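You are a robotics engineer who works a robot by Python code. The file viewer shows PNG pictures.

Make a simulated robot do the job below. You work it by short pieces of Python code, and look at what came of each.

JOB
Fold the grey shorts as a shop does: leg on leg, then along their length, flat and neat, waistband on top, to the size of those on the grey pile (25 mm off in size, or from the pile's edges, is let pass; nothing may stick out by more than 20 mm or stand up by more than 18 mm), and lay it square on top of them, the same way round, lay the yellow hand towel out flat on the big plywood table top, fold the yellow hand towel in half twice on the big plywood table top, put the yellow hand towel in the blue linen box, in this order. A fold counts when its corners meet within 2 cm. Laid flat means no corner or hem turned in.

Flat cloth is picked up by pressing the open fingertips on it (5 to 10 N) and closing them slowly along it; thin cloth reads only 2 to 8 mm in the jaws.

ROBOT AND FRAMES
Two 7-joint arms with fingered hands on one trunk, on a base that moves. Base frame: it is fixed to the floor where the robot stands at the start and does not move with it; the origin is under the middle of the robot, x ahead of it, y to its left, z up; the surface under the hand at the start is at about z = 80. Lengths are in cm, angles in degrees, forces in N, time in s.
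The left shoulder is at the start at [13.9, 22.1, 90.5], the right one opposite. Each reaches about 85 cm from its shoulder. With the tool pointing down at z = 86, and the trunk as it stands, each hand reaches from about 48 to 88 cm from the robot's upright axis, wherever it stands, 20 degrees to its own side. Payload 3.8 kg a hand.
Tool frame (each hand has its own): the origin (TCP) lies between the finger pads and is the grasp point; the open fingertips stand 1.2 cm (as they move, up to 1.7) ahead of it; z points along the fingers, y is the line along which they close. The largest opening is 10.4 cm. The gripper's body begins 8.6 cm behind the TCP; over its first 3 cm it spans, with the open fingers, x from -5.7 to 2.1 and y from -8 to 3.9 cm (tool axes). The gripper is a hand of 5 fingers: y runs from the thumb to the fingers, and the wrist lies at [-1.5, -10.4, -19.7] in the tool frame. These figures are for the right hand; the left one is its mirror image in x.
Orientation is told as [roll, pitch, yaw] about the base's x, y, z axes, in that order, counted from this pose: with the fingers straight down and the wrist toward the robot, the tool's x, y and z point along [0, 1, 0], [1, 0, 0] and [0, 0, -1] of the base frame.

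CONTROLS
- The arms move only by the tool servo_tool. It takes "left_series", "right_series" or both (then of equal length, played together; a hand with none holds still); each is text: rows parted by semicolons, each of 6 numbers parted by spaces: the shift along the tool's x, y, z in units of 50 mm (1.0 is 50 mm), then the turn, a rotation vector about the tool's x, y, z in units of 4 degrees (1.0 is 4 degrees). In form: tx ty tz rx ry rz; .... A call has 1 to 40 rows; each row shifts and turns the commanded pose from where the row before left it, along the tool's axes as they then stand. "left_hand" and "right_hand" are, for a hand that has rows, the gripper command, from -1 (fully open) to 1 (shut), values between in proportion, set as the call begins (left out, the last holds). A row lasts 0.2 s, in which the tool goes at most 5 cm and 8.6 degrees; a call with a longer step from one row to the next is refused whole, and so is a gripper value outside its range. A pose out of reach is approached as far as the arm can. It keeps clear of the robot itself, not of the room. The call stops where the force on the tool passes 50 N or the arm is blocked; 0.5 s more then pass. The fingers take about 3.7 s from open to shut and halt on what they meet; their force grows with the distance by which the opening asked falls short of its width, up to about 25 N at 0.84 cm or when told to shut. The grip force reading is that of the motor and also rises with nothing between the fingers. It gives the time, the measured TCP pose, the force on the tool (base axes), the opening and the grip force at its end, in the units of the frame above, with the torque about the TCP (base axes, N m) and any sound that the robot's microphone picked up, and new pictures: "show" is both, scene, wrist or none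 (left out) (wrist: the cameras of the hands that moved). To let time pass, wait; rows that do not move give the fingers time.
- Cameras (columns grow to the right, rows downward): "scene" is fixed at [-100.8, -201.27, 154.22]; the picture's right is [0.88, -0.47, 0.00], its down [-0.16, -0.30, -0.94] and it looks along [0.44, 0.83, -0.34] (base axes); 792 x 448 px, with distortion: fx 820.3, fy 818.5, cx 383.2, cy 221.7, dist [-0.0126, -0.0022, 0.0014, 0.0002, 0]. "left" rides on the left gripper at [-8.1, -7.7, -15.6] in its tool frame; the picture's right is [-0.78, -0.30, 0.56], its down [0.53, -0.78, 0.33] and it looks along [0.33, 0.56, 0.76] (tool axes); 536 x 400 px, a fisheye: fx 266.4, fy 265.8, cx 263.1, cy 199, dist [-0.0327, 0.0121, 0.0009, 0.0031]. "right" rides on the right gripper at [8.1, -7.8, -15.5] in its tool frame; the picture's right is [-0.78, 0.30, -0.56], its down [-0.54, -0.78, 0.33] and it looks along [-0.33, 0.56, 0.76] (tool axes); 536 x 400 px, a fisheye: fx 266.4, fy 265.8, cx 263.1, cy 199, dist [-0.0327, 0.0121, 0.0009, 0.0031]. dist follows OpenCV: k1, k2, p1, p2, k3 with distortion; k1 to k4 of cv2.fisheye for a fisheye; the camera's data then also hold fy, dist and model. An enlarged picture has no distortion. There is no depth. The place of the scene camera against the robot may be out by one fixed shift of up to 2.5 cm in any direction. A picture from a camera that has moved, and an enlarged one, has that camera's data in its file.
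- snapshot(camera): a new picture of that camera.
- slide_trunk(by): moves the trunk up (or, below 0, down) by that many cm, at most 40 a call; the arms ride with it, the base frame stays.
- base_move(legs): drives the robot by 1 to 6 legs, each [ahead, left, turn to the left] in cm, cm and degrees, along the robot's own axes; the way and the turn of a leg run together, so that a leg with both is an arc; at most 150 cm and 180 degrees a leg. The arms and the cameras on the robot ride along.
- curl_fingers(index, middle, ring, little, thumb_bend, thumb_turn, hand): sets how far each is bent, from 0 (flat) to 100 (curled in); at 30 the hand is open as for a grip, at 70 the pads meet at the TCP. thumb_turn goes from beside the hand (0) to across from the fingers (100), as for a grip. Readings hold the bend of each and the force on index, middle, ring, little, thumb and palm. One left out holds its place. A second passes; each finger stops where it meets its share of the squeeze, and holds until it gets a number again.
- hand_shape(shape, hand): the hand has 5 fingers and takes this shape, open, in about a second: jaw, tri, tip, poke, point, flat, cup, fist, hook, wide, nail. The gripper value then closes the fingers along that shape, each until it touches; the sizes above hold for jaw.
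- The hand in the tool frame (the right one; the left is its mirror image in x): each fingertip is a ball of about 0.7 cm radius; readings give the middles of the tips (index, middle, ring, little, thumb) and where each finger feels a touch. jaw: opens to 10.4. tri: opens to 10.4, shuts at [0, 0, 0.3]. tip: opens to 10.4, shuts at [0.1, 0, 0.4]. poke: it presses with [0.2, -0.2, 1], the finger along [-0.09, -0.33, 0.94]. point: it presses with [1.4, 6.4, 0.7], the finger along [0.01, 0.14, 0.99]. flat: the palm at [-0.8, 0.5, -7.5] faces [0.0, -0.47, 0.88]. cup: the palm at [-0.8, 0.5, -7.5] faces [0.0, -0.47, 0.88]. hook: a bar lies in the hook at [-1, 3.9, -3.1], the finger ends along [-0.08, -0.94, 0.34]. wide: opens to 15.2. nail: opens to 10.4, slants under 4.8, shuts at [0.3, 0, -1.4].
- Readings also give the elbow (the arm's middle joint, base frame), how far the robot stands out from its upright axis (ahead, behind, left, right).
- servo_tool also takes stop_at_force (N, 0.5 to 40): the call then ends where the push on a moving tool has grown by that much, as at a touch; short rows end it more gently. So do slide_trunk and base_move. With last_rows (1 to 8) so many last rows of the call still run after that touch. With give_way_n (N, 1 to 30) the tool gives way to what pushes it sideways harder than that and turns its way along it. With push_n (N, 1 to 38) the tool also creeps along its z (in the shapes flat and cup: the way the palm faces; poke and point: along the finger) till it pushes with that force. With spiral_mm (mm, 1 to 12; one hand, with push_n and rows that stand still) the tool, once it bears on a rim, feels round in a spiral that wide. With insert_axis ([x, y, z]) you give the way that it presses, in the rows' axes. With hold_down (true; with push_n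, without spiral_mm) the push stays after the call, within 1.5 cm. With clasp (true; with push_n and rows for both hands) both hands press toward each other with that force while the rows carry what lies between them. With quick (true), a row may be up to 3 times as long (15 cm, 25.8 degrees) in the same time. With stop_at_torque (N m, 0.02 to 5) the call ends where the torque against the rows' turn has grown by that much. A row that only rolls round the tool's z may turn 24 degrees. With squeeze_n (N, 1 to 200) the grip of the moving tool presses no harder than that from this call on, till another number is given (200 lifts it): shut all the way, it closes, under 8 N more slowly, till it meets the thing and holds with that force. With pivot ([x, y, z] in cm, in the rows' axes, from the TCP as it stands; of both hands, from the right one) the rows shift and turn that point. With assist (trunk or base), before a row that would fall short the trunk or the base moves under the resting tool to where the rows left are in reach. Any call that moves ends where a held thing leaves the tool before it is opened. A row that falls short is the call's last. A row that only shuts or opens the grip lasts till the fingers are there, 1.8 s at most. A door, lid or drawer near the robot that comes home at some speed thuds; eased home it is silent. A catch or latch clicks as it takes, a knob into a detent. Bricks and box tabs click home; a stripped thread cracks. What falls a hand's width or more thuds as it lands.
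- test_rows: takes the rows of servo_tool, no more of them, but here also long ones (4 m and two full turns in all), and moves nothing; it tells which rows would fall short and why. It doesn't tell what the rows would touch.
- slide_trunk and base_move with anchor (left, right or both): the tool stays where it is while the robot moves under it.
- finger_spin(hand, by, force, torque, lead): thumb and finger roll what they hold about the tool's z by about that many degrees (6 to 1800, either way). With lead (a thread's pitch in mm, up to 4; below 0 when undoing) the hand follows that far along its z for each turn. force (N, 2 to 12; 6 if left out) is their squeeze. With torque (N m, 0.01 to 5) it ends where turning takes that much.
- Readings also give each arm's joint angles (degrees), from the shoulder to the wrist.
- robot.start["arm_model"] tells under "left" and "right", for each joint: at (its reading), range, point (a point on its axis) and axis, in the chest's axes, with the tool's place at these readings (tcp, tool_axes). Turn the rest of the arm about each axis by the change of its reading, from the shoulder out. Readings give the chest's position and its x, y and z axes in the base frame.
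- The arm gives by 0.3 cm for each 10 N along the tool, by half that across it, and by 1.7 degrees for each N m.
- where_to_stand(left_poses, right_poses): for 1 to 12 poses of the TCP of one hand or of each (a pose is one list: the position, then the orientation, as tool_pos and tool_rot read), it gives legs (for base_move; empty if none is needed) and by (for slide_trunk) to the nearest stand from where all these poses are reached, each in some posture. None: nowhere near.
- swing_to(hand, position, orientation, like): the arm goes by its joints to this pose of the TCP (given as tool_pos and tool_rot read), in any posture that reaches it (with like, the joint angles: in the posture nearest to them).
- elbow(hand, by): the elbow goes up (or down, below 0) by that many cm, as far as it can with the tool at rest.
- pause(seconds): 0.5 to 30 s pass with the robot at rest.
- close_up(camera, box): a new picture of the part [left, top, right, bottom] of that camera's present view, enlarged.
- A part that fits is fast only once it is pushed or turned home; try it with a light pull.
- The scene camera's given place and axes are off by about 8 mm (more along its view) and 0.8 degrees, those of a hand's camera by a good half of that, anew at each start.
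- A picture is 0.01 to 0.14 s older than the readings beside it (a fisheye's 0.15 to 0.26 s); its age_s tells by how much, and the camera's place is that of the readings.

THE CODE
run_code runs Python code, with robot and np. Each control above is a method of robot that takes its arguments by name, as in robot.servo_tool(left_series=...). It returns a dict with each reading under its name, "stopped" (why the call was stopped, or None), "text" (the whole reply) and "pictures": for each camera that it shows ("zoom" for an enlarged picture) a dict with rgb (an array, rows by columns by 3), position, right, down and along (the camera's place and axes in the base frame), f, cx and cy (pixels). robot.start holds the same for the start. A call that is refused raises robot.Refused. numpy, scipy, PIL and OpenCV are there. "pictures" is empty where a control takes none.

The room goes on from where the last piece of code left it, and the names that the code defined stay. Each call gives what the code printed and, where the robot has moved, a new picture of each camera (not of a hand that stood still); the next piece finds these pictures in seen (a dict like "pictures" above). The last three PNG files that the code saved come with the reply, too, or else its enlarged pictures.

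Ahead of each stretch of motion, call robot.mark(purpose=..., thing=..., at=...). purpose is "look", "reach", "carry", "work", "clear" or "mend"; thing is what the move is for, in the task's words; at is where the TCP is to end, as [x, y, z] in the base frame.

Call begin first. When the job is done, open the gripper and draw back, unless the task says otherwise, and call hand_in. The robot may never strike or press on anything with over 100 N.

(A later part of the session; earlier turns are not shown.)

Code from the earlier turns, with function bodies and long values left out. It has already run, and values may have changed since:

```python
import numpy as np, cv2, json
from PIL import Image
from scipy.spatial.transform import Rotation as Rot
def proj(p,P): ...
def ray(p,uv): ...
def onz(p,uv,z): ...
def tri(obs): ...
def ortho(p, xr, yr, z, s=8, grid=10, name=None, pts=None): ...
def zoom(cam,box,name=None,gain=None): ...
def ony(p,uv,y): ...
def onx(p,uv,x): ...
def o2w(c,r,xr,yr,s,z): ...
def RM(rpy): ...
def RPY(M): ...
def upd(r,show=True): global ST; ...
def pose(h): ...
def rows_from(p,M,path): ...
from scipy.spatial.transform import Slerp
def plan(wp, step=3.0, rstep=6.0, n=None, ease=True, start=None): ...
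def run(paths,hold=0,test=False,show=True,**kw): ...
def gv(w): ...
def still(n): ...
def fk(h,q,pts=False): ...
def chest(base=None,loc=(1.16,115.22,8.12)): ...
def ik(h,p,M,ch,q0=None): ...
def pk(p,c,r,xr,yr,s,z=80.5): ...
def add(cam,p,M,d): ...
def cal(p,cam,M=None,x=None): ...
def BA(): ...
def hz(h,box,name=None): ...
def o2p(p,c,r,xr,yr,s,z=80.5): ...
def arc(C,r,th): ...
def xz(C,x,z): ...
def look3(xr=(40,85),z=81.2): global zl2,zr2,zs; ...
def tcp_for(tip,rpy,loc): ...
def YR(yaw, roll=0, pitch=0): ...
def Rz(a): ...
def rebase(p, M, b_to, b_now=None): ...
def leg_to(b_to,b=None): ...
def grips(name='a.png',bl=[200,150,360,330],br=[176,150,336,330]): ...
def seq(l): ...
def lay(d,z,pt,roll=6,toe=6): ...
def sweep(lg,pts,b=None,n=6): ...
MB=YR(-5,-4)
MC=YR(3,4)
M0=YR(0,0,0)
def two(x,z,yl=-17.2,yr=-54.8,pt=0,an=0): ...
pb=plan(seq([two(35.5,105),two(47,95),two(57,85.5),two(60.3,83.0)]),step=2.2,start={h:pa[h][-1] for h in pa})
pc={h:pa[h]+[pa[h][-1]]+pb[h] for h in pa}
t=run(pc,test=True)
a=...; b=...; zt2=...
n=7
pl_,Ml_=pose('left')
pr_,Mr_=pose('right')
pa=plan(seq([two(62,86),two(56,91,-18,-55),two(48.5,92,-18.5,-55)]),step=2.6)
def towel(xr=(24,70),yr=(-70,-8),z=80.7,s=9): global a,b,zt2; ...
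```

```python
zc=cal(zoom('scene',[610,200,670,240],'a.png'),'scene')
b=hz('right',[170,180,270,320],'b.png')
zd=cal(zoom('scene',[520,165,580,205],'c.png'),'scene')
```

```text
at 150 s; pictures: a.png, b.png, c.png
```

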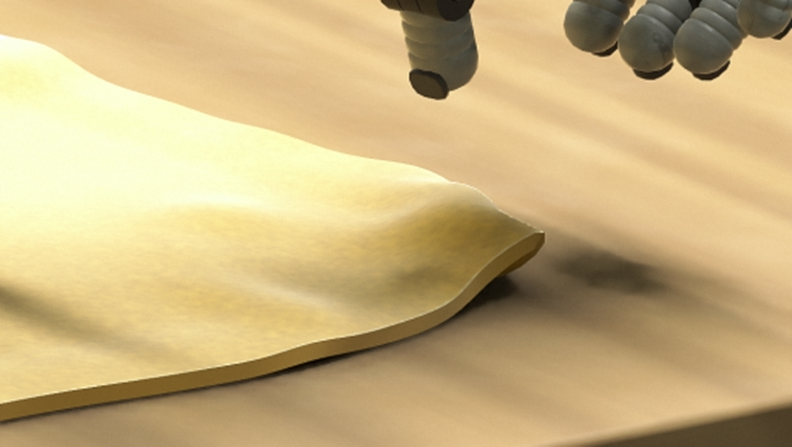

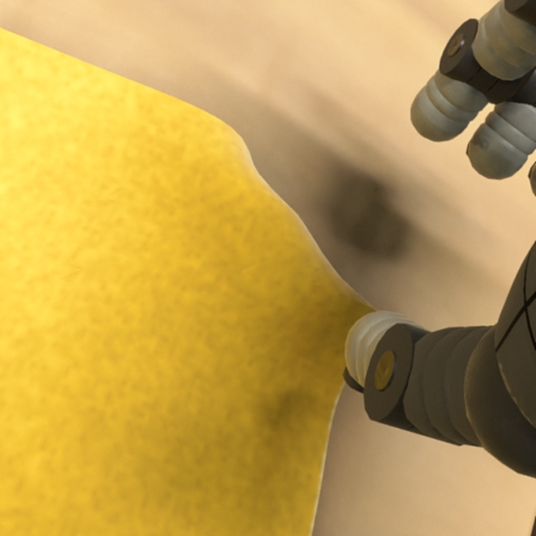

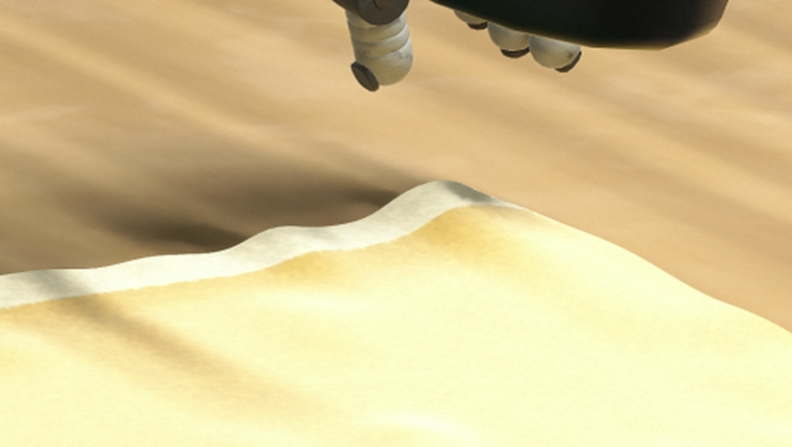

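```python
robot.mark(purpose='mend',thing='yellow hand towel',at=[53.2,-48.8,82])
pa=plan({'left':[([52,-18.5,86],M0),([50,-19,82.3],M0)],'right':[([58.6,-52.8,85.5],M0),([58.0,-52.4,82.3],M0)]},step=2.2)
r=run(pa,show=False)
r=upd(robot.servo_tool(left_series=still(5),right_series=still(5),push_n=3))
zc=cal(zoom('scene',[595,195,665,240],'a.png'),'scene')
n=12; d=np.array([-4.8,3.6,0]); pl_,Ml_=pose('left'); pr_,Mr_=pose('right')
pa={'left':[(pl_+d*(i+1)/n,Ml_) for i in range(n)],'right':[(pr_+d*(i+1)/n,Mr_) for i in range(n)]}
r=run(pa,push_n=3)
zc=cal(zoom('scene',[585,195,655,240],'b.png'),'scene')
b=hz('right',[190,150,330,320],'c.png')
```

```text
t 153.4 stopped: None
  left [49.99, -19.06, 81.96] [-0.1, 0.0, 0.2] F [0.1, 0.4, 2.7] w 3.99 grip 0.0 ff [0.0, 0.1, 0.0, 0.0, 0.0, 0.0] 
     q [76.7, 48.1, -82.1, 84.5, 49.9, -52.7, 47.7] elb [11.91, -0.72, 107.6]
  right [57.86, -52.39, 81.8] [-0.1, -0.1, -0.2] F [0.2, 0.0, 0.9] w 3.87 grip 0.1 ff [0.0, 0.0, 0.0, 0.0, 0.1, 0.0] 
     q [79.9, 16.0, -80.4, 51.0, 48.3, -53.6, 44.7] elb [19.1, -69.9, 106.59]
  base [-13.84, -42.92, -0.0] chest [-12.48, -42.57, 115.58] trunk [-22.8, 22.9]
   ["left joints allow a turn about the tool's z of: [80.0, -100.0]", "right joints allow a turn about the tool's z of: [40.0, -40.0]"]
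t 156.3 stopped: None
  left [45.18, -15.42, 81.92] [-0.1, -0.2, 0.1] F [0.8, -0.8, 2.8] w 4.05 grip 0.1 ff [0.0, 0.0, 0.0, 0.0, 0.0, 0.1] 
     q [73.7, 59.7, -81.3, 96.7, 48.6, -51.7, 49.6] elb [7.39, 3.33, 108.39]
  right [53.16, -48.8, 81.62] [-0.1, -0.2, -0.2] F [0.8, 0.1, 3.0] w 3.96 grip 0.1 ff [0.1, 0.0, 0.1, 0.1, 0.0, 0.0] 
     q [77.7, 20.2, -81.5, 67.4, 41.5, -60.5, 56.6] elb [18.3, -72.0, 105.7]
  base [-13.84, -42.91, -0.0] chest [-12.5, -42.57, 115.57] trunk [-22.8, 22.9]
   ["left joints allow a turn about the tool's z of: [110.0, -140.0]", "right joints allow a turn about the tool's z of: [60.0, -70.0]"]
at 156 s; pictures: scene, right, left, a.png, b.png, c.png
```

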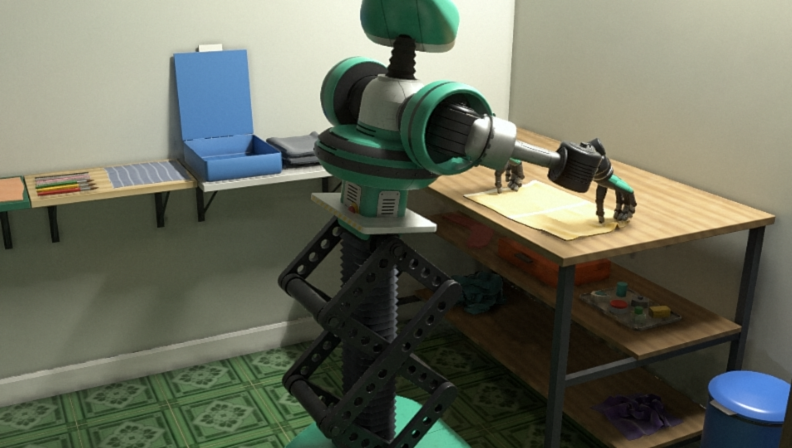

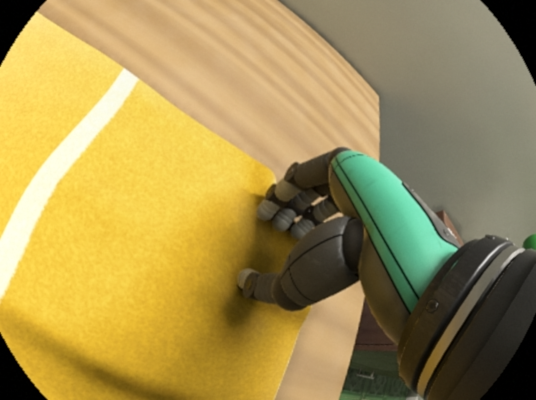

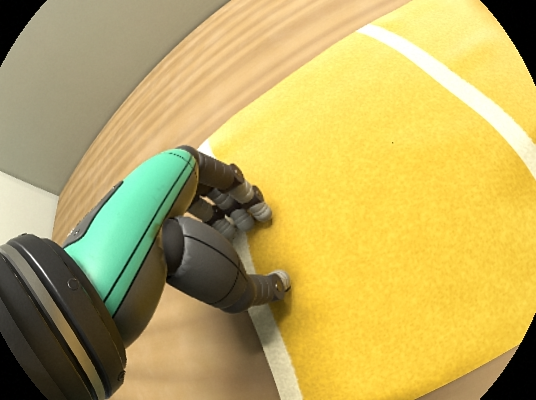

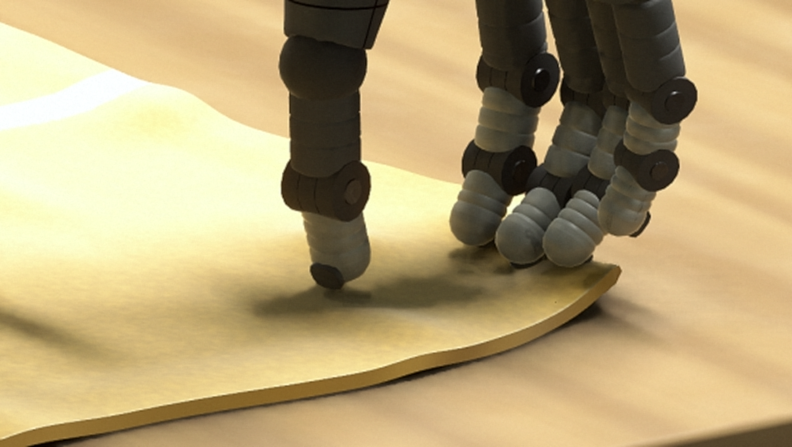

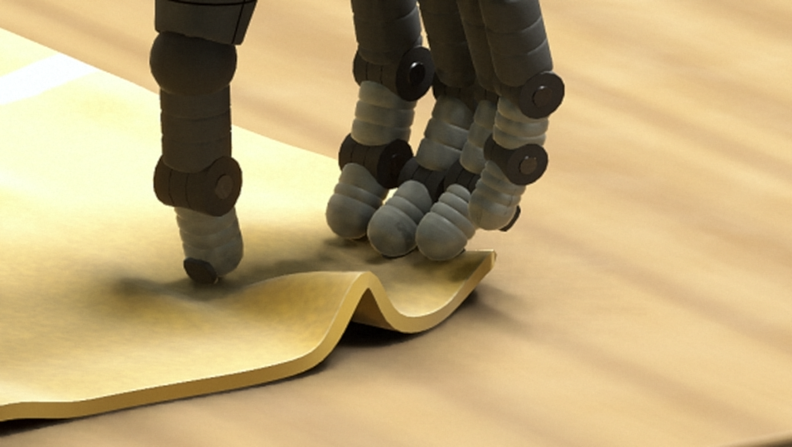

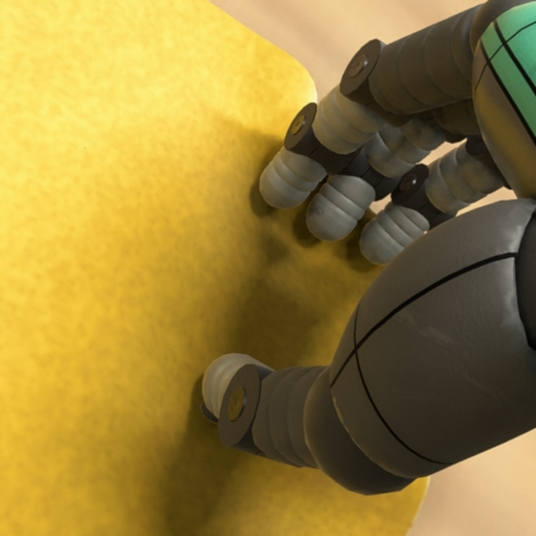

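```python
pa=plan({'right':[([53,-48.5,88],M0)]},step=2.2)
r=run(pa,hold=1)
zc=cal(zoom('scene',[590,205,640,238],'a.png'),'scene')
b=hz('right',[170,170,290,330],'b.png')
Ls=cal(robot.snapshot(camera='left')['pictures']['left'],'left'); u=proj(Ls,[57,-50.5,81])[0]; print(u)
a=hz('left',[max(0,u[0]-40),max(0,u[1]-35),min(536,u[0]+40),u[1]+35],'c.png')
```

```text
t 158.7 stopped: None
  left [45.18, -15.38, 81.91] [0.0, -0.1, 0.2] F [-0.3, -0.1, 3.5] w 4.02 grip 0.3 ff [0.1, 0.1, 0.1, 0.0, 0.1, 0.0] 
     q [73.7, 59.7, -81.3, 96.7, 48.6, -51.8, 49.6] elb [7.39, 3.33, 108.39]
  right [52.98, -48.44, 87.85] [0.0, 0.1, 0.2] F [-0.2, 0.1, -0.1] w 3.87 grip 0.2 ff [0.1, 0.0, 0.1, 0.0, 0.0, 0.0] 
     q [81.9, 21.6, -78.0, 72.0, 44.8, -67.4, 54.1] elb [18.79, -72.7, 107.88]
  base [-13.84, -42.92, -0.0] chest [-12.48, -42.57, 115.57] trunk [-22.8, 22.8]
   ["right joints allow a turn about the tool's z of: [60.0, -80.0]"]
[487.23 -20.66]
at 159 s; pictures: scene, right, a.png, b.png, c.png
```

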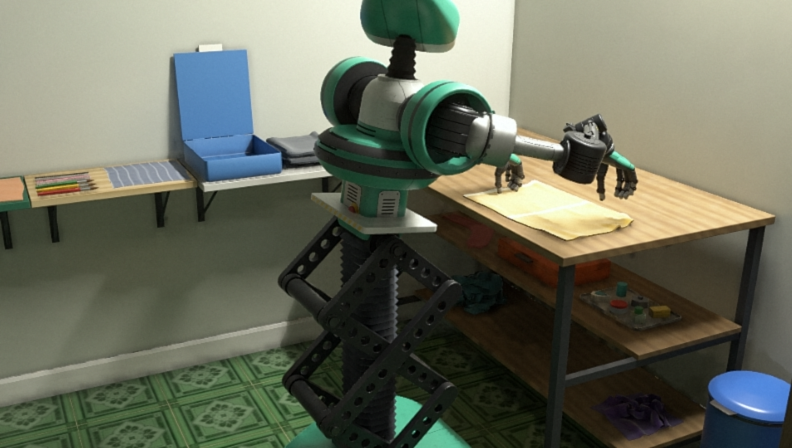

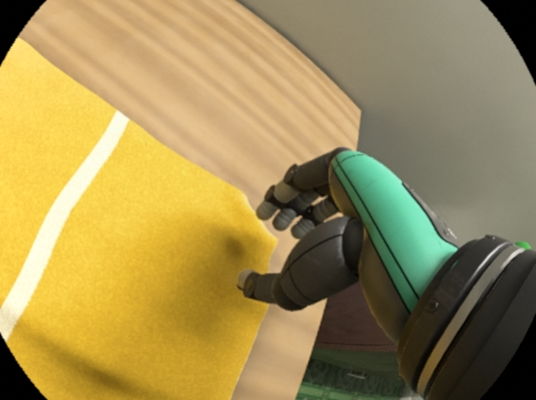

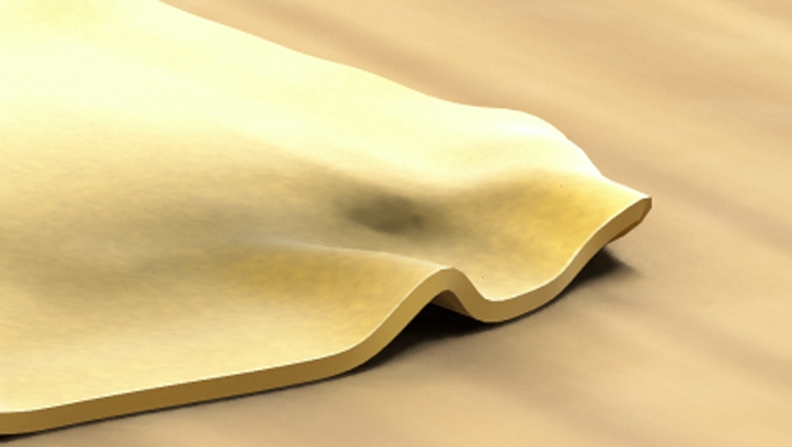

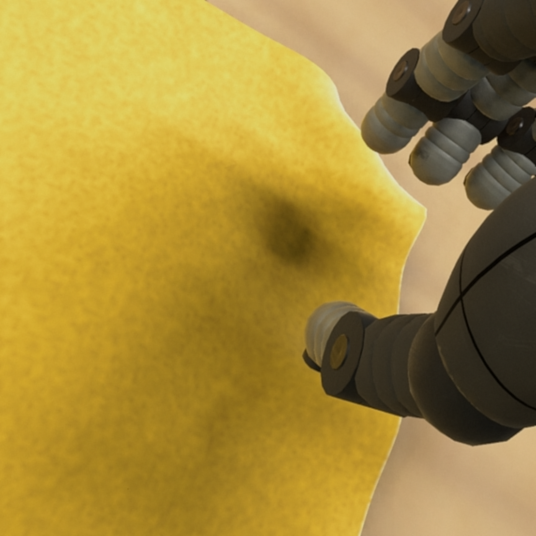

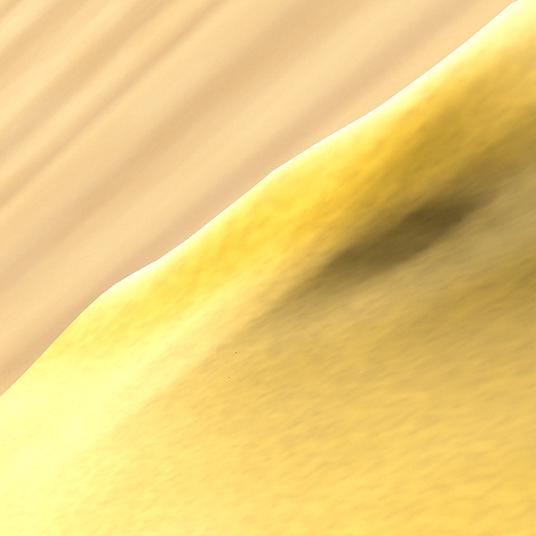

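```python
print('apex',tri([(zc,(648,199)),(b,(425,212))]))
print('left end of fold',tri([(zc,(530,114)),(b,(325,72))]))
print('wave top',onz(zc,(445,268),81.6),'wave feet',onz(zc,(345,372),80.2),onz(zc,(492,322),80.2),'flap edge',ony(zc,(607,245),-51.5),'shadow',onz(zc,(640,273),80.2))
towel()
```

```text
apex (array([ 57.64, -53.67,  81.89]), [0.12, 0.12])
left end of fold (array([ 60.22, -48.02,  81.64]), [0.03, 0.03])
wave top [ 51.96 -54.15  81.6 ] wave feet [ 48.85 -54.87  80.2 ] [ 53.47 -54.07  80.2 ] flap edge [ 59.09 -51.5   80.08] shadow [ 58.18 -53.3   80.2 ]
at 159 s; pictures: t2.png, a.png, c.png
```

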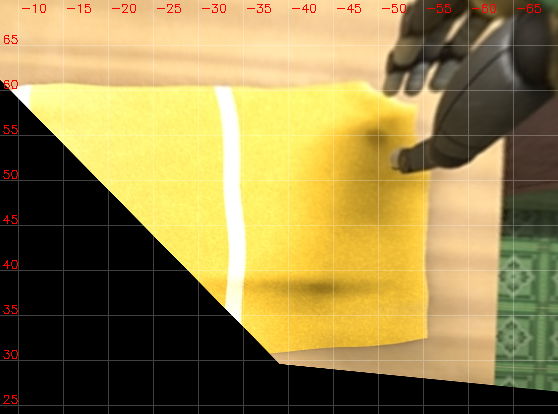

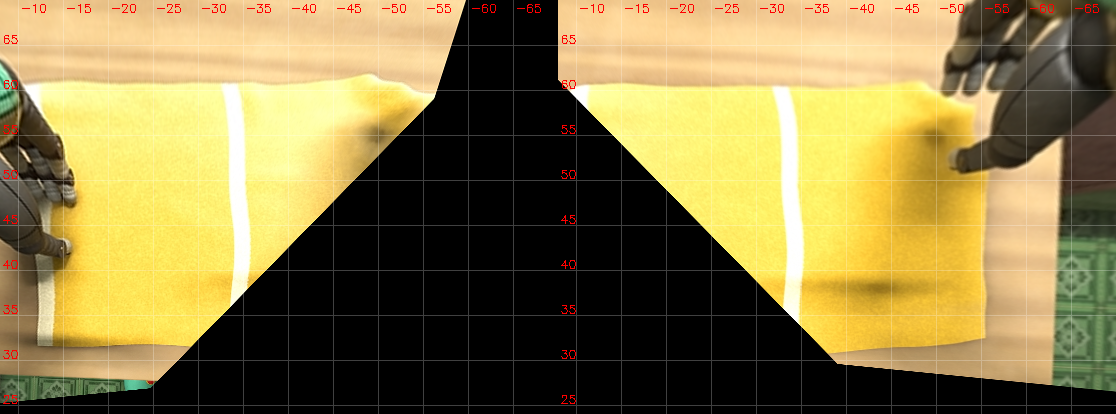

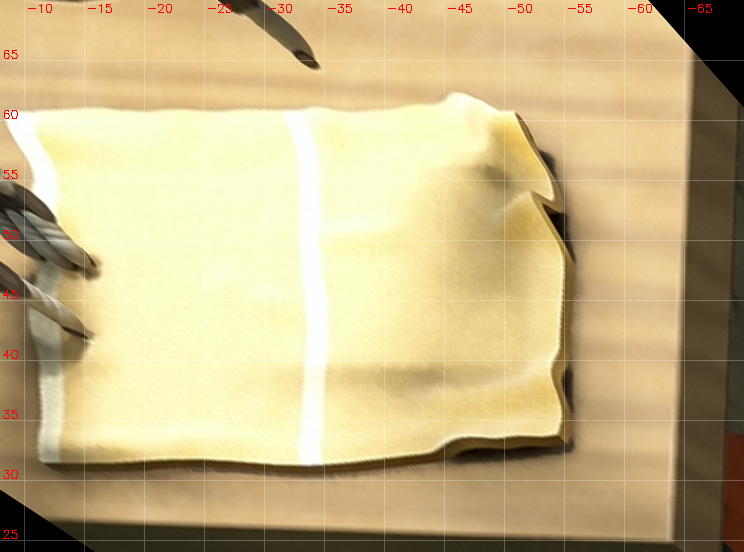

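```python
nC=np.array([0.906,-0.423,0]); O=np.array([58.4,-51.9,0])
def fin(s,z,pt,w=5.0):
    M=YR(-25,0,pt); return (O+nC*s+[0,0,z]-M@np.array([0,w/2+0.75,0.4]),M)
pa=plan({'left':[([44.5,-17,86],M0),([40.5,-35,86],M0),([40,-37.5,82.3],M0)],'right':[fin(0.5,87,4),fin(2.6,84.5,8),fin(2.2,81.5,8)]},step=2.8,rstep=5)
pb=plan({'right':[fin(1.2,81.1,8),fin(-0.5,81.3,8),fin(-1.5,82.1,8),fin(-2.7,82.5,8)]},step=0.8,start={'right':pa['right'][-1]})
t=run({'left':pa['left']+[pa['left'][-1]]*len(pb['right']),'right':pa['right']+pb['right']},test=True)
if 'fall short' not in t['text']:
    r=run(pa,right_hand=gv(5.0),show=False)
    r=upd(robot.servo_tool(left_series=still(5),push_n=4,hold_down=True))
    r=run(pb,hold=1)
    zc=cal(zoom('scene',[590,200,650,238],'a.png'),'scene')
    b=hz('right',[200,160,330,320],'b.png')
```

```text
every row is in reach
left fingertips at the last pose, as now bent (base frame): [[42.6, -38.1, 81.8], [42.6, -36.4, 81.7], [42.7, -34.8, 82.1], [42.9, -33.3, 83.3], [37.1, -37.5, 81.8]]
right fingertips at the last pose, as now bent (base frame): [[55.7, -50.0, 82.6], [55.0, -51.5, 82.6], [54.4, -53.0, 83.0], [54.1, -54.6, 84.1], [50.5, -48.2, 83.4]]
t 163.8 stopped: None
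  left [39.96, -37.54, 81.91] [-0.1, -0.2, -0.3] F [-0.3, 0.3, 3.3] w 4.11 grip 0.1 ff [0.0, 0.0, 0.1, 0.0, 0.0, 0.0] 
     q [73.6, 34.2, -84.7, 103.4, 32.8, -74.3, 74.9] elb [15.1, -6.51, 104.79]
  right [57.5, -51.46, 82.32] [0.0, 8.2, -25.1] F [0.0, 0.3, 0.1] w 4.77 grip 0.1 ff [0.0, 0.0, 0.1, 0.1, 0.0, 0.0] 
     q [82.7, 0.2, -75.7, 27.9, 45.9, -66.5, 58.7] elb [19.91, -61.9, 108.2]
  base [-13.84, -42.91, -0.0] chest [-12.49, -42.56, 115.65] trunk [-22.8, 22.8]
   ["left joints allow a turn about the tool's z of: [160.0, -110.0]"]
t 166.3 stopped: None
  left [39.92, -37.53, 81.9] [-0.1, -0.2, -0.3] F [0.3, 0.1, 2.8] w 4.14 grip 0.1 ff [0.0, 0.0, 0.0, 0.1, 0.0, 0.0] 
     q [73.6, 34.3, -84.5, 103.6, 32.8, -74.4, 74.9] elb [15.08, -6.39, 104.7]
  right [53.14, -49.48, 83.34] [0.1, 8.0, -25.1] F [0.0, 0.2, 0.0] w 4.8 grip 0.1 ff [0.1, 0.0, 0.1, 0.1, 0.0, 0.1] 
     q [81.0, 11.5, -78.8, 55.2, 44.7, -76.5, 71.8] elb [19.6, -67.69, 107.09]
  base [-13.84, -42.91, -0.0] chest [-12.47, -42.57, 115.54] trunk [-22.8, 22.8]
   ["right joints allow a turn about the tool's z of: [30.0, -80.0]"]
at 166 s; pictures: scene, right, left, a.png, b.png
```

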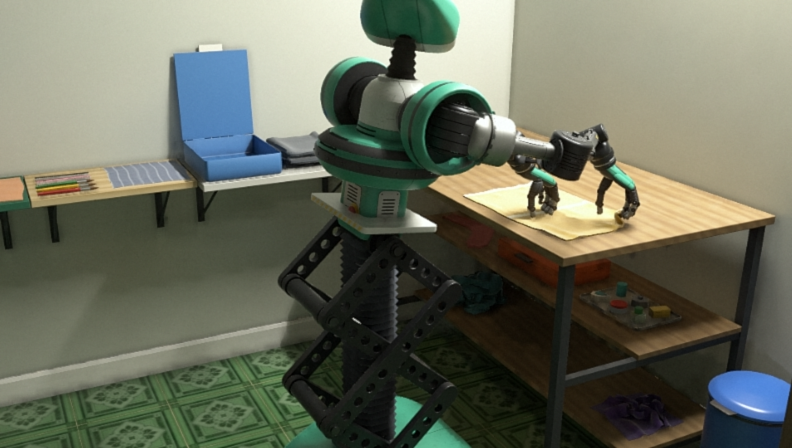

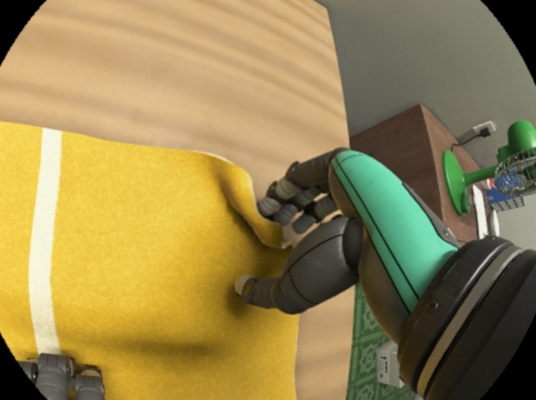

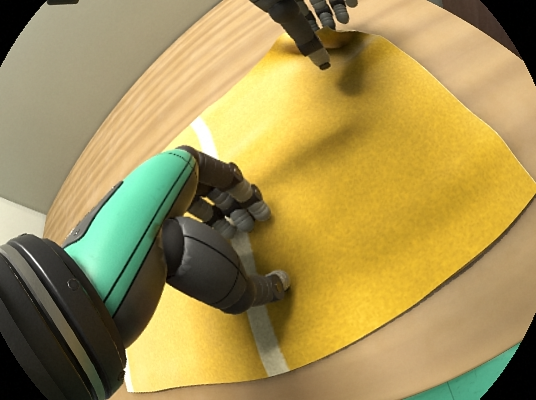

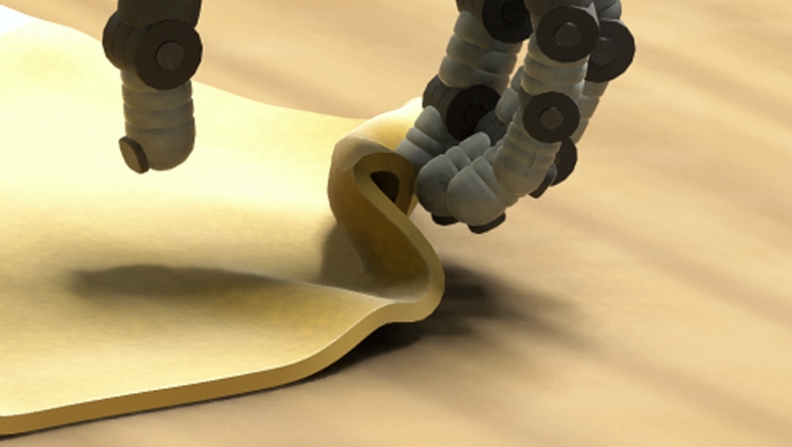

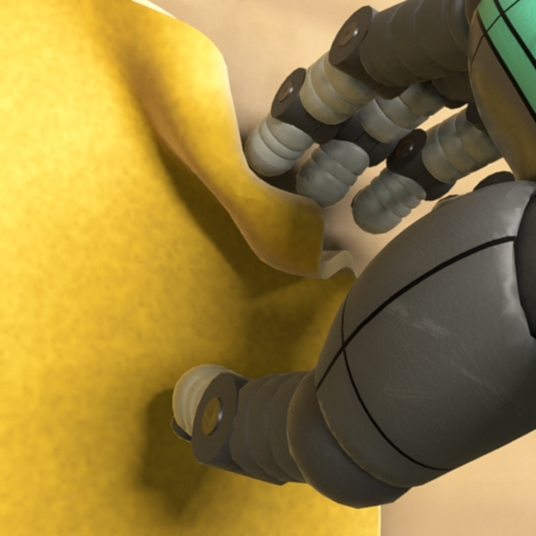

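```python
pa=plan({'right':[fin(-3.7,82.65,8),fin(-4.5,82.3,8)]},step=0.7)
r=run(pa,show=False)
r=upd(robot.servo_tool(right_series=still(6),push_n=2.5))
zc=cal(zoom('scene',[585,200,645,238],'a.png'),'scene')
b=hz('right',[200,160,330,320],'b.png')
```

```text
t 169.4 stopped: None
  left [39.97, -37.55, 81.91] [-0.1, -0.3, -0.3] F [-0.5, 0.4, 3.9] w 3.93 grip 0.1 ff [0.0, 0.0, 0.0, 0.0, 0.0, 0.0] 
     q [73.5, 34.2, -84.5, 103.5, 32.8, -74.4, 74.9] elb [15.1, -6.4, 104.58]
  right [51.33, -48.59, 82.63] [0.1, 8.0, -24.6] F [0.2, 0.2, 0.6] w 5.01 grip 0.0 ff [0.0, 0.0, 0.1, 0.1, 0.0, 0.0] 
     q [79.5, 13.4, -79.1, 61.1, 43.3, -78.1, 74.9] elb [19.29, -68.61, 106.39]
  base [-13.84, -42.91, -0.0] chest [-12.49, -42.57, 115.54] trunk [-22.8, 22.8]
   ["right joints allow a turn about the tool's z of: [30.0, -90.0]"]
at 169 s; pictures: scene, right, a.png, b.png
```

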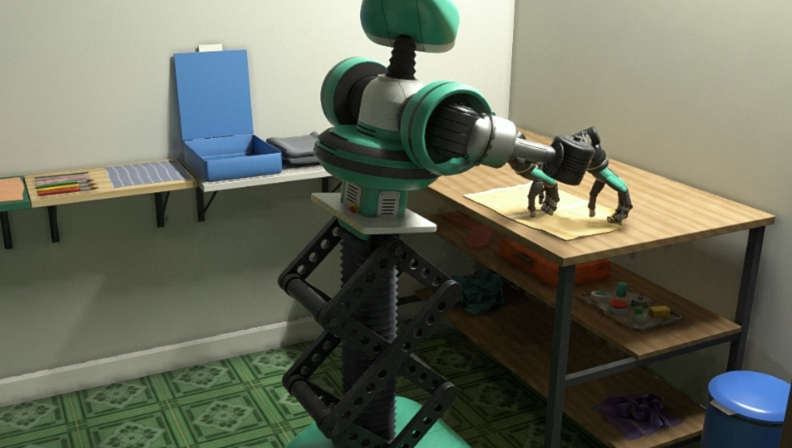

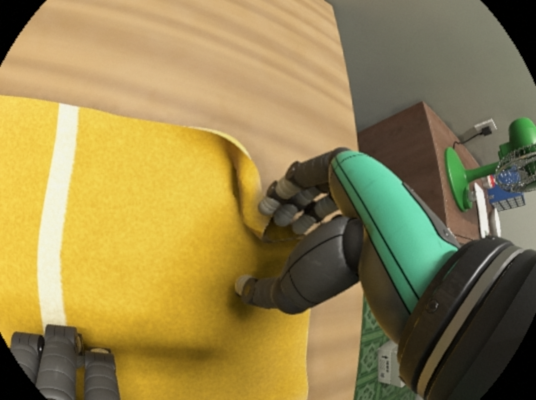

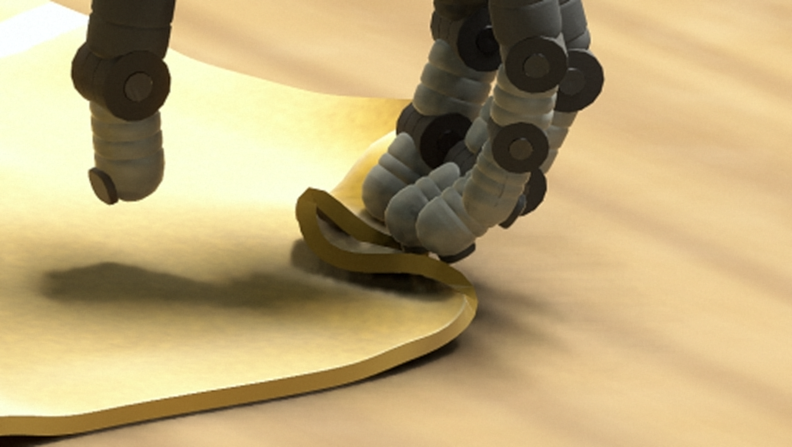

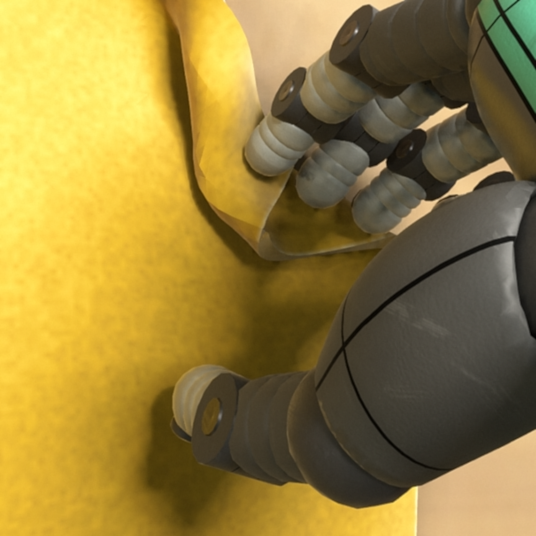

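```python
p,M=pose('right'); M2=YR(-22,-5,8); d=np.array([5.8,-4.7,0]); n=16
sl=Slerp([0,1],Rot.from_matrix([M,M2]))
idx=np.array([0.6,3.25,0.4]); I0=p+M@idx
pa={'right':[]}
for i in range(n):
    Mi=sl(min(1,(i+1)/4)).as_matrix(); pa['right'].append((I0+d*(i+1)/n-Mi@idx,Mi))
pa['right']=[(p,M)]*3+pa['right']
t=run(pa,test=True)
if 'fall short' not in t['text']:
    r=run(pa,hold=2,push_n=3)
    zc=cal(zoom('scene',[595,200,665,242],'a.png'),'scene')
    b=hz('right',[200,160,330,320],'b.png')
```

```text
every row is in reach
right fingertips at the last pose, as now bent (base frame): [[60.2, -54.1, 81.9], [59.6, -55.7, 81.9], [59.1, -57.1, 82.5], [58.9, -58.7, 83.8], [54.0, -52.2, 82.8]]
t 174.1 stopped: None
  left [39.96, -37.53, 81.9] [-0.1, -0.3, -0.3] F [-0.1, 0.3, 3.9] w 4.08 grip 0.0 ff [0.0, 0.0, 0.0, 0.0, 0.1, 0.0] 
     q [73.5, 34.2, -84.5, 103.4, 32.8, -74.3, 74.8] elb [15.08, -6.49, 104.61]
  right [56.96, -53.31, 81.72] [-4.7, 7.8, -22.1] F [-1.5, 0.8, 3.8] w 5.07 grip 0.1 ff [4.0, 0.0, 0.0, 0.0, 0.1, 0.0] 
     q [82.6, 1.8, -77.6, 29.6, 45.7, -67.8, 54.5] elb [19.91, -62.7, 107.91]
  base [-13.84, -42.92, -0.0] chest [-12.54, -42.54, 115.54] trunk [-22.8, 22.8]
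   ["right joints allow a turn about the tool's z of: [0.0, -50.0]"]
at 174 s; pictures: scene, right, a.png, b.png
```

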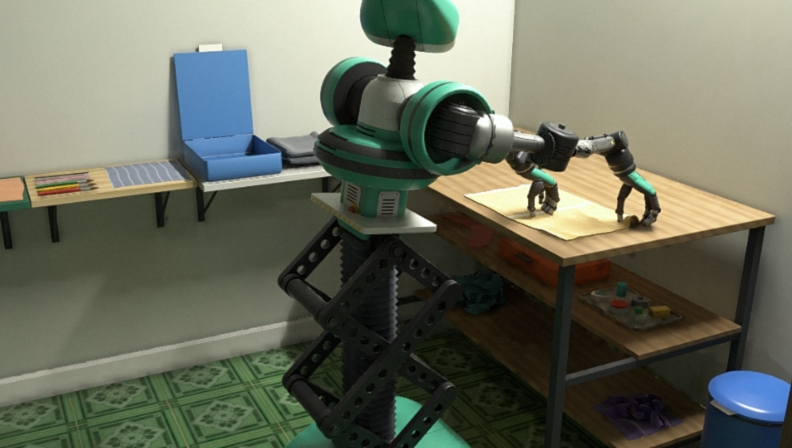

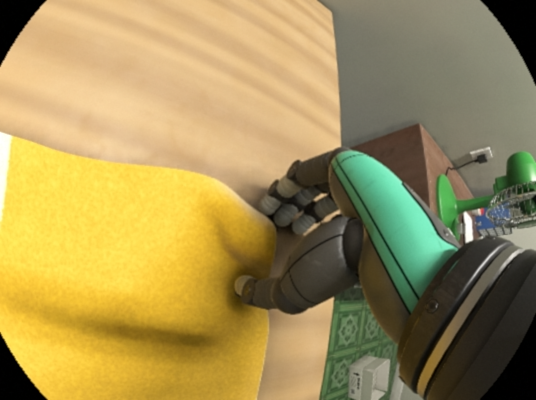

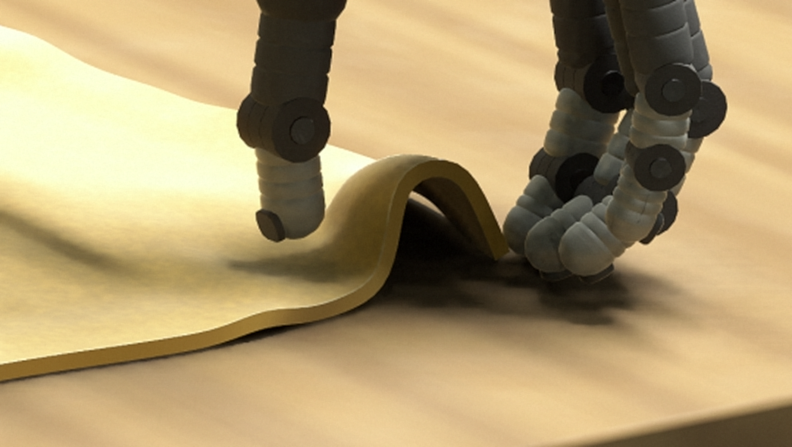

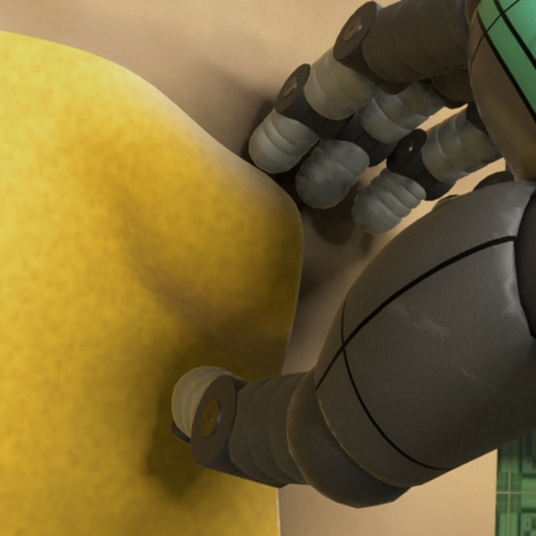

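```python
AP,e=tri([(zc,(432,160)),(b,(298,215))]); print(AP,e,'tip',onz(zc,(503,258),80.3))
M3=YR(-15,0,5); mid=np.array([-1.1,3.25,0.4]); t_=M3[:,0]*[1,1,0]; n_=np.array([0.966,-0.259,0])
A0=np.array([AP[0],AP[1],0])+t_*0.9
def fm(s,z): return (A0+n_*s+[0,0,z]-M3@mid,M3)
print(fm(0,84))
pa=plan({'right':[fm(2.6,83.3),fm(0.3,84.3),fm(0.1,83.4),fm(0.9,82.2),fm(1.6,81.4)]},step=1.2)
t=run(pa,test=True)
if 'fall short' not in t['text'] and 55<AP[0]<60:
    r=run(pa,show=False)
    r=upd(robot.servo_tool(right_series=still(6),push_n=5))
    zc=cal(zoom('scene',[595,200,665,242],'a.png'),'scene')
    b=hz('right',[200,160,330,320],'b.png')
```

```text
[ 57.85 -53.51  83.28] [0.18, 0.18] tip [ 60.18 -53.83  80.3 ]
(array([ 55.27, -50.74,  84.68]), array([[ 0.26,  0.96, -0.08],
       [ 0.97, -0.26,  0.02],
       [ 0.  , -0.09, -1.  ]]))
every row is in reach
right fingertips at the last pose, as now bent (base frame): [[60.1, -51.6, 81.2], [59.6, -53.2, 81.2], [59.2, -54.7, 81.6], [59.1, -56.3, 82.8], [53.6, -50.4, 81.9]]
t 178.1 stopped: None
  left [39.94, -37.57, 81.92] [-0.1, -0.4, -0.3] F [0.5, -0.2, 4.2] w 3.84 grip 0.1 ff [0.1, 0.0, 0.0, 0.0, 0.0, 0.1] 
     q [73.4, 34.2, -84.5, 103.5, 32.6, -74.3, 74.9] elb [15.09, -6.51, 104.61]
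  right [56.84, -51.25, 81.8] [-0.3, 4.7, -15.1] F [0.0, -0.2, 5.0] w 4.98 grip 0.0 ff [0.0, 0.0, 0.0, 0.0, 0.0, 0.1] 
     q [79.7, 8.8, -76.4, 44.1, 43.1, -64.7, 56.5] elb [19.51, -66.3, 106.51]
  base [-13.84, -42.92, -0.0] chest [-12.53, -42.56, 115.55] trunk [-22.8, 22.8]
   ["right joints allow a turn about the tool's z of: [20.0, -50.0]"]
at 178 s; pictures: scene, right, a.png, b.png
```

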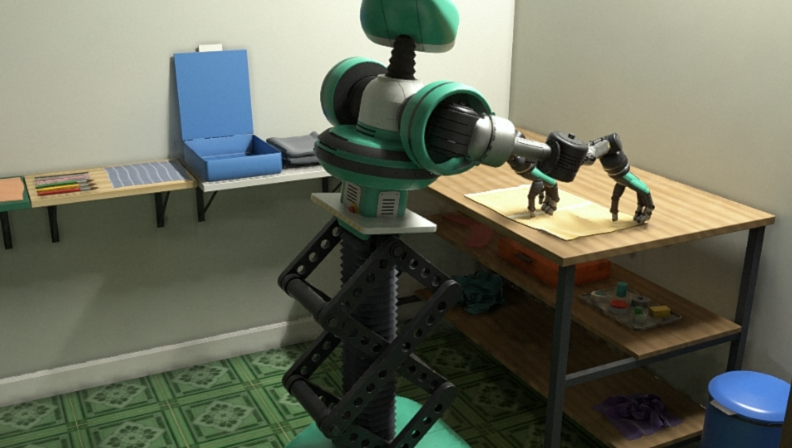

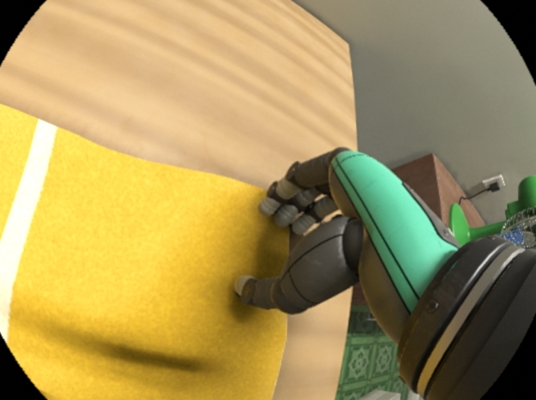

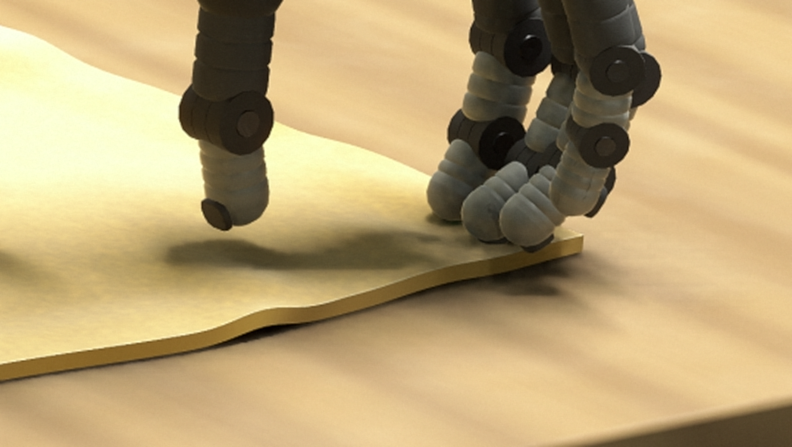

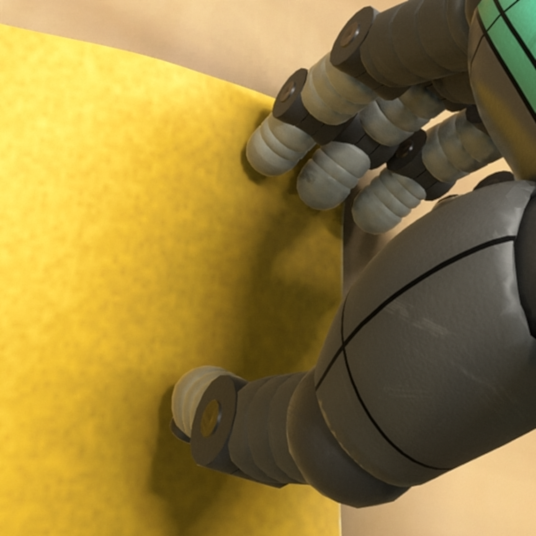

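```python
robot.mark(purpose='clear',thing='yellow hand towel',at=[46.5,-52,93])
pa=plan({'left':[([40.2,-37,85.5],M0),([44,-22,91],M0),([46,-15,93],M0)],'right':[([56.8,-51.3,85.5],M3),([51,-52,91],M0),([47,-52,93],M0)]},step=3)
r=run(pa,hold=1,left_hand=gv(3.6),right_hand=gv(3.6))
r=upd(robot.pause(seconds=1.5),show=False)
towel(xr=(26,68),yr=(-62,-6),s=9.5)
zc=cal(zoom('scene',[455,170,665,250],'b.png'),'scene')
```

```text
t 179.1 stopped: stopped in row 3 (left hand): the held thing left the tool; the commanded pose is now the measured one
  left [40.4, -36.46, 85.84] [0.3, 0.6, 0.2] F [0.0, 0.1, -0.1] w 3.48 grip 0.0 ff [0.0, 0.1, 0.1, 0.0, 0.0, 0.1] 
     q [76.4, 35.9, -81.0, 105.5, 37.9, -78.2, 71.6] elb [15.3, -5.7, 106.1]
  right [56.64, -51.38, 85.72] [0.1, 4.9, -13.6] F [-0.1, 0.2, 0.0] w 3.63 grip 0.0 ff [0.1, 0.0, 0.0, 0.0, 0.1, 0.0] 
     q [81.8, 12.2, -74.2, 50.7, 44.4, -69.3, 55.0] elb [19.69, -67.98, 107.7]
  base [-13.84, -42.92, -0.0] chest [-12.4, -42.58, 115.53] trunk [-22.8, 22.8]
   ["left joints allow a turn about the tool's z of: [170.0, -100.0]", "right joints allow a turn about the tool's z of: [30.0, -60.0]", 'stopped in row 3 (left hand): the held thing left the tool; the commanded pose is now the measured one']
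at 181 s; pictures: scene, right, left, a.png, c.png, b.png
```

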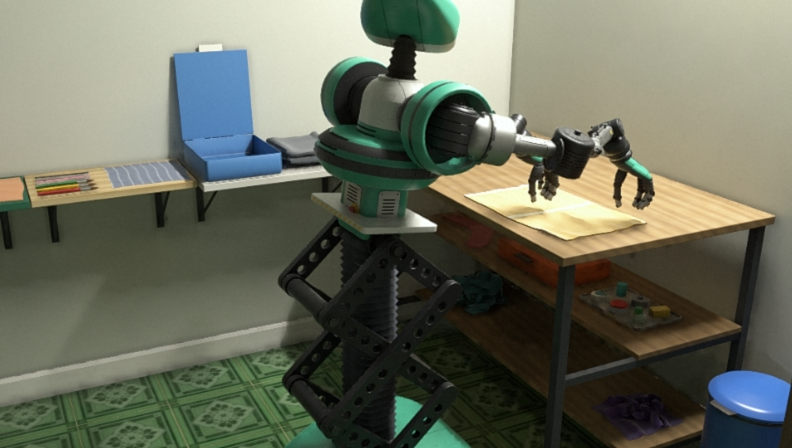

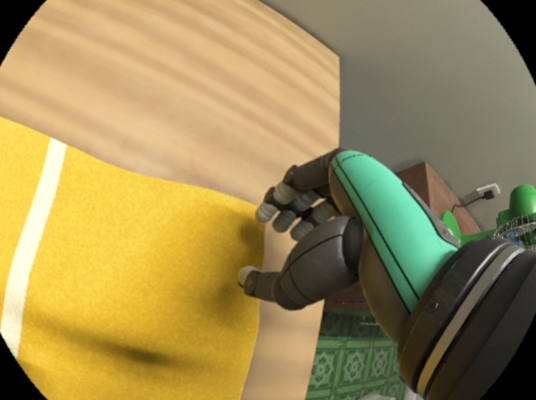

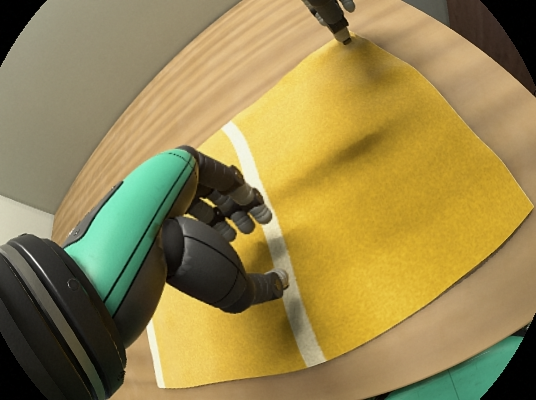

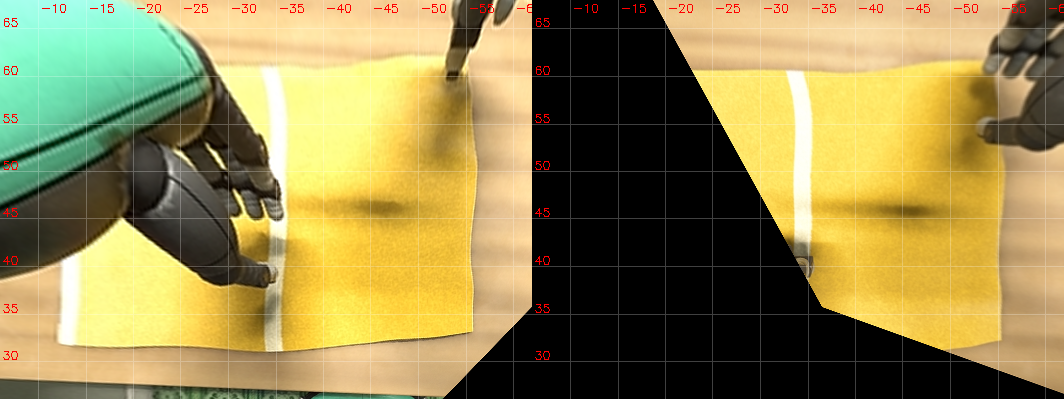

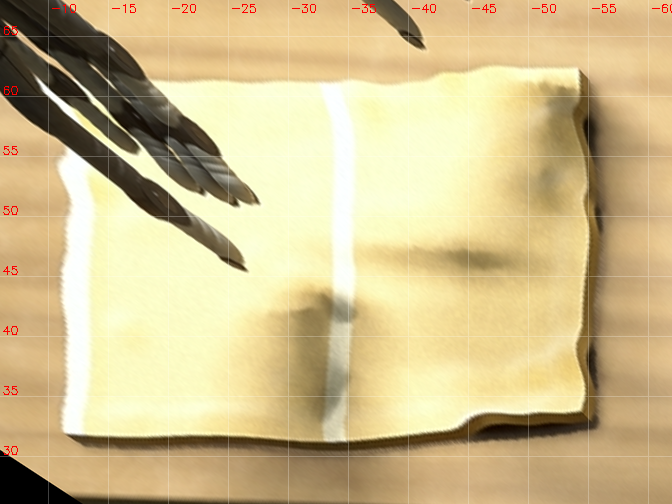

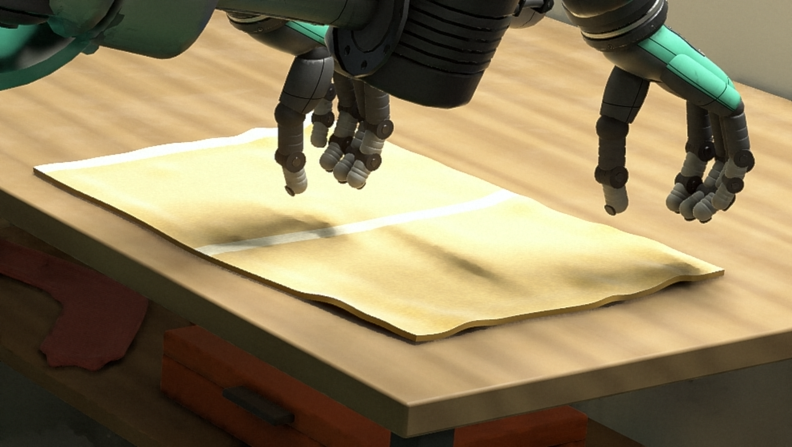

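```python
pa=plan({'left':[([44,-22,91],M0),([46,-15,93],M0)],'right':[([51,-52,91],M0),([47,-52,93],M0)]},step=3)
r=run(pa,hold=1)
r=upd(robot.pause(seconds=1.0),show=False)
towel(xr=(26,68),yr=(-62,-6),s=9.5)
zc=cal(zoom('scene',[455,170,665,250],'b.png'),'scene')
a=hz('left',[230,90,420,400]); b=hz('right',[110,90,300,400])
ortho(a,(28,66),(-28,-6),80.65,20,name='t1.png',grid=2); ortho(b,(28,66),(-60,-38),80.65,20,name='t2.png',grid=2)
Image.fromarray(np.hstack([np.array(Image.open('t1.png')),np.array(Image.open('t2.png'))])).save('a.png')
Image.open('b.png').save('b2.png'); Image.open('c.png').save('c2.png')
```

```text
t 183.1 stopped: None
  left [46.01, -14.93, 92.98] [-0.2, -0.1, 0.1] F [-0.1, 0.2, 0.1] w 3.48 grip 0.0 ff [0.0, 0.0, 0.0, 0.0, 0.1, 0.0] 
     q [79.1, 61.1, -70.6, 99.6, 58.3, -64.8, 41.2] elb [7.5, 3.8, 110.71]
  right [47.05, -52.0, 93.0] [0.1, -0.1, 0.0] F [0.1, 0.3, -0.2] w 3.63 grip 0.0 ff [0.0, 0.1, 0.1, 0.1, 0.0, 0.1] 
     q [80.8, 34.9, -72.3, 94.6, 45.7, -77.8, 57.5] elb [16.22, -79.1, 108.49]
  base [-13.84, -42.92, -0.0] chest [-12.46, -42.54, 115.6] trunk [-22.8, 22.8]
   ["left joints allow a turn about the tool's z of: [110.0, -140.0]", "right joints allow a turn about the tool's z of: [110.0, -120.0]"]
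at 184 s; pictures: scene, right, left, a.png, b2.png, c2.png
```

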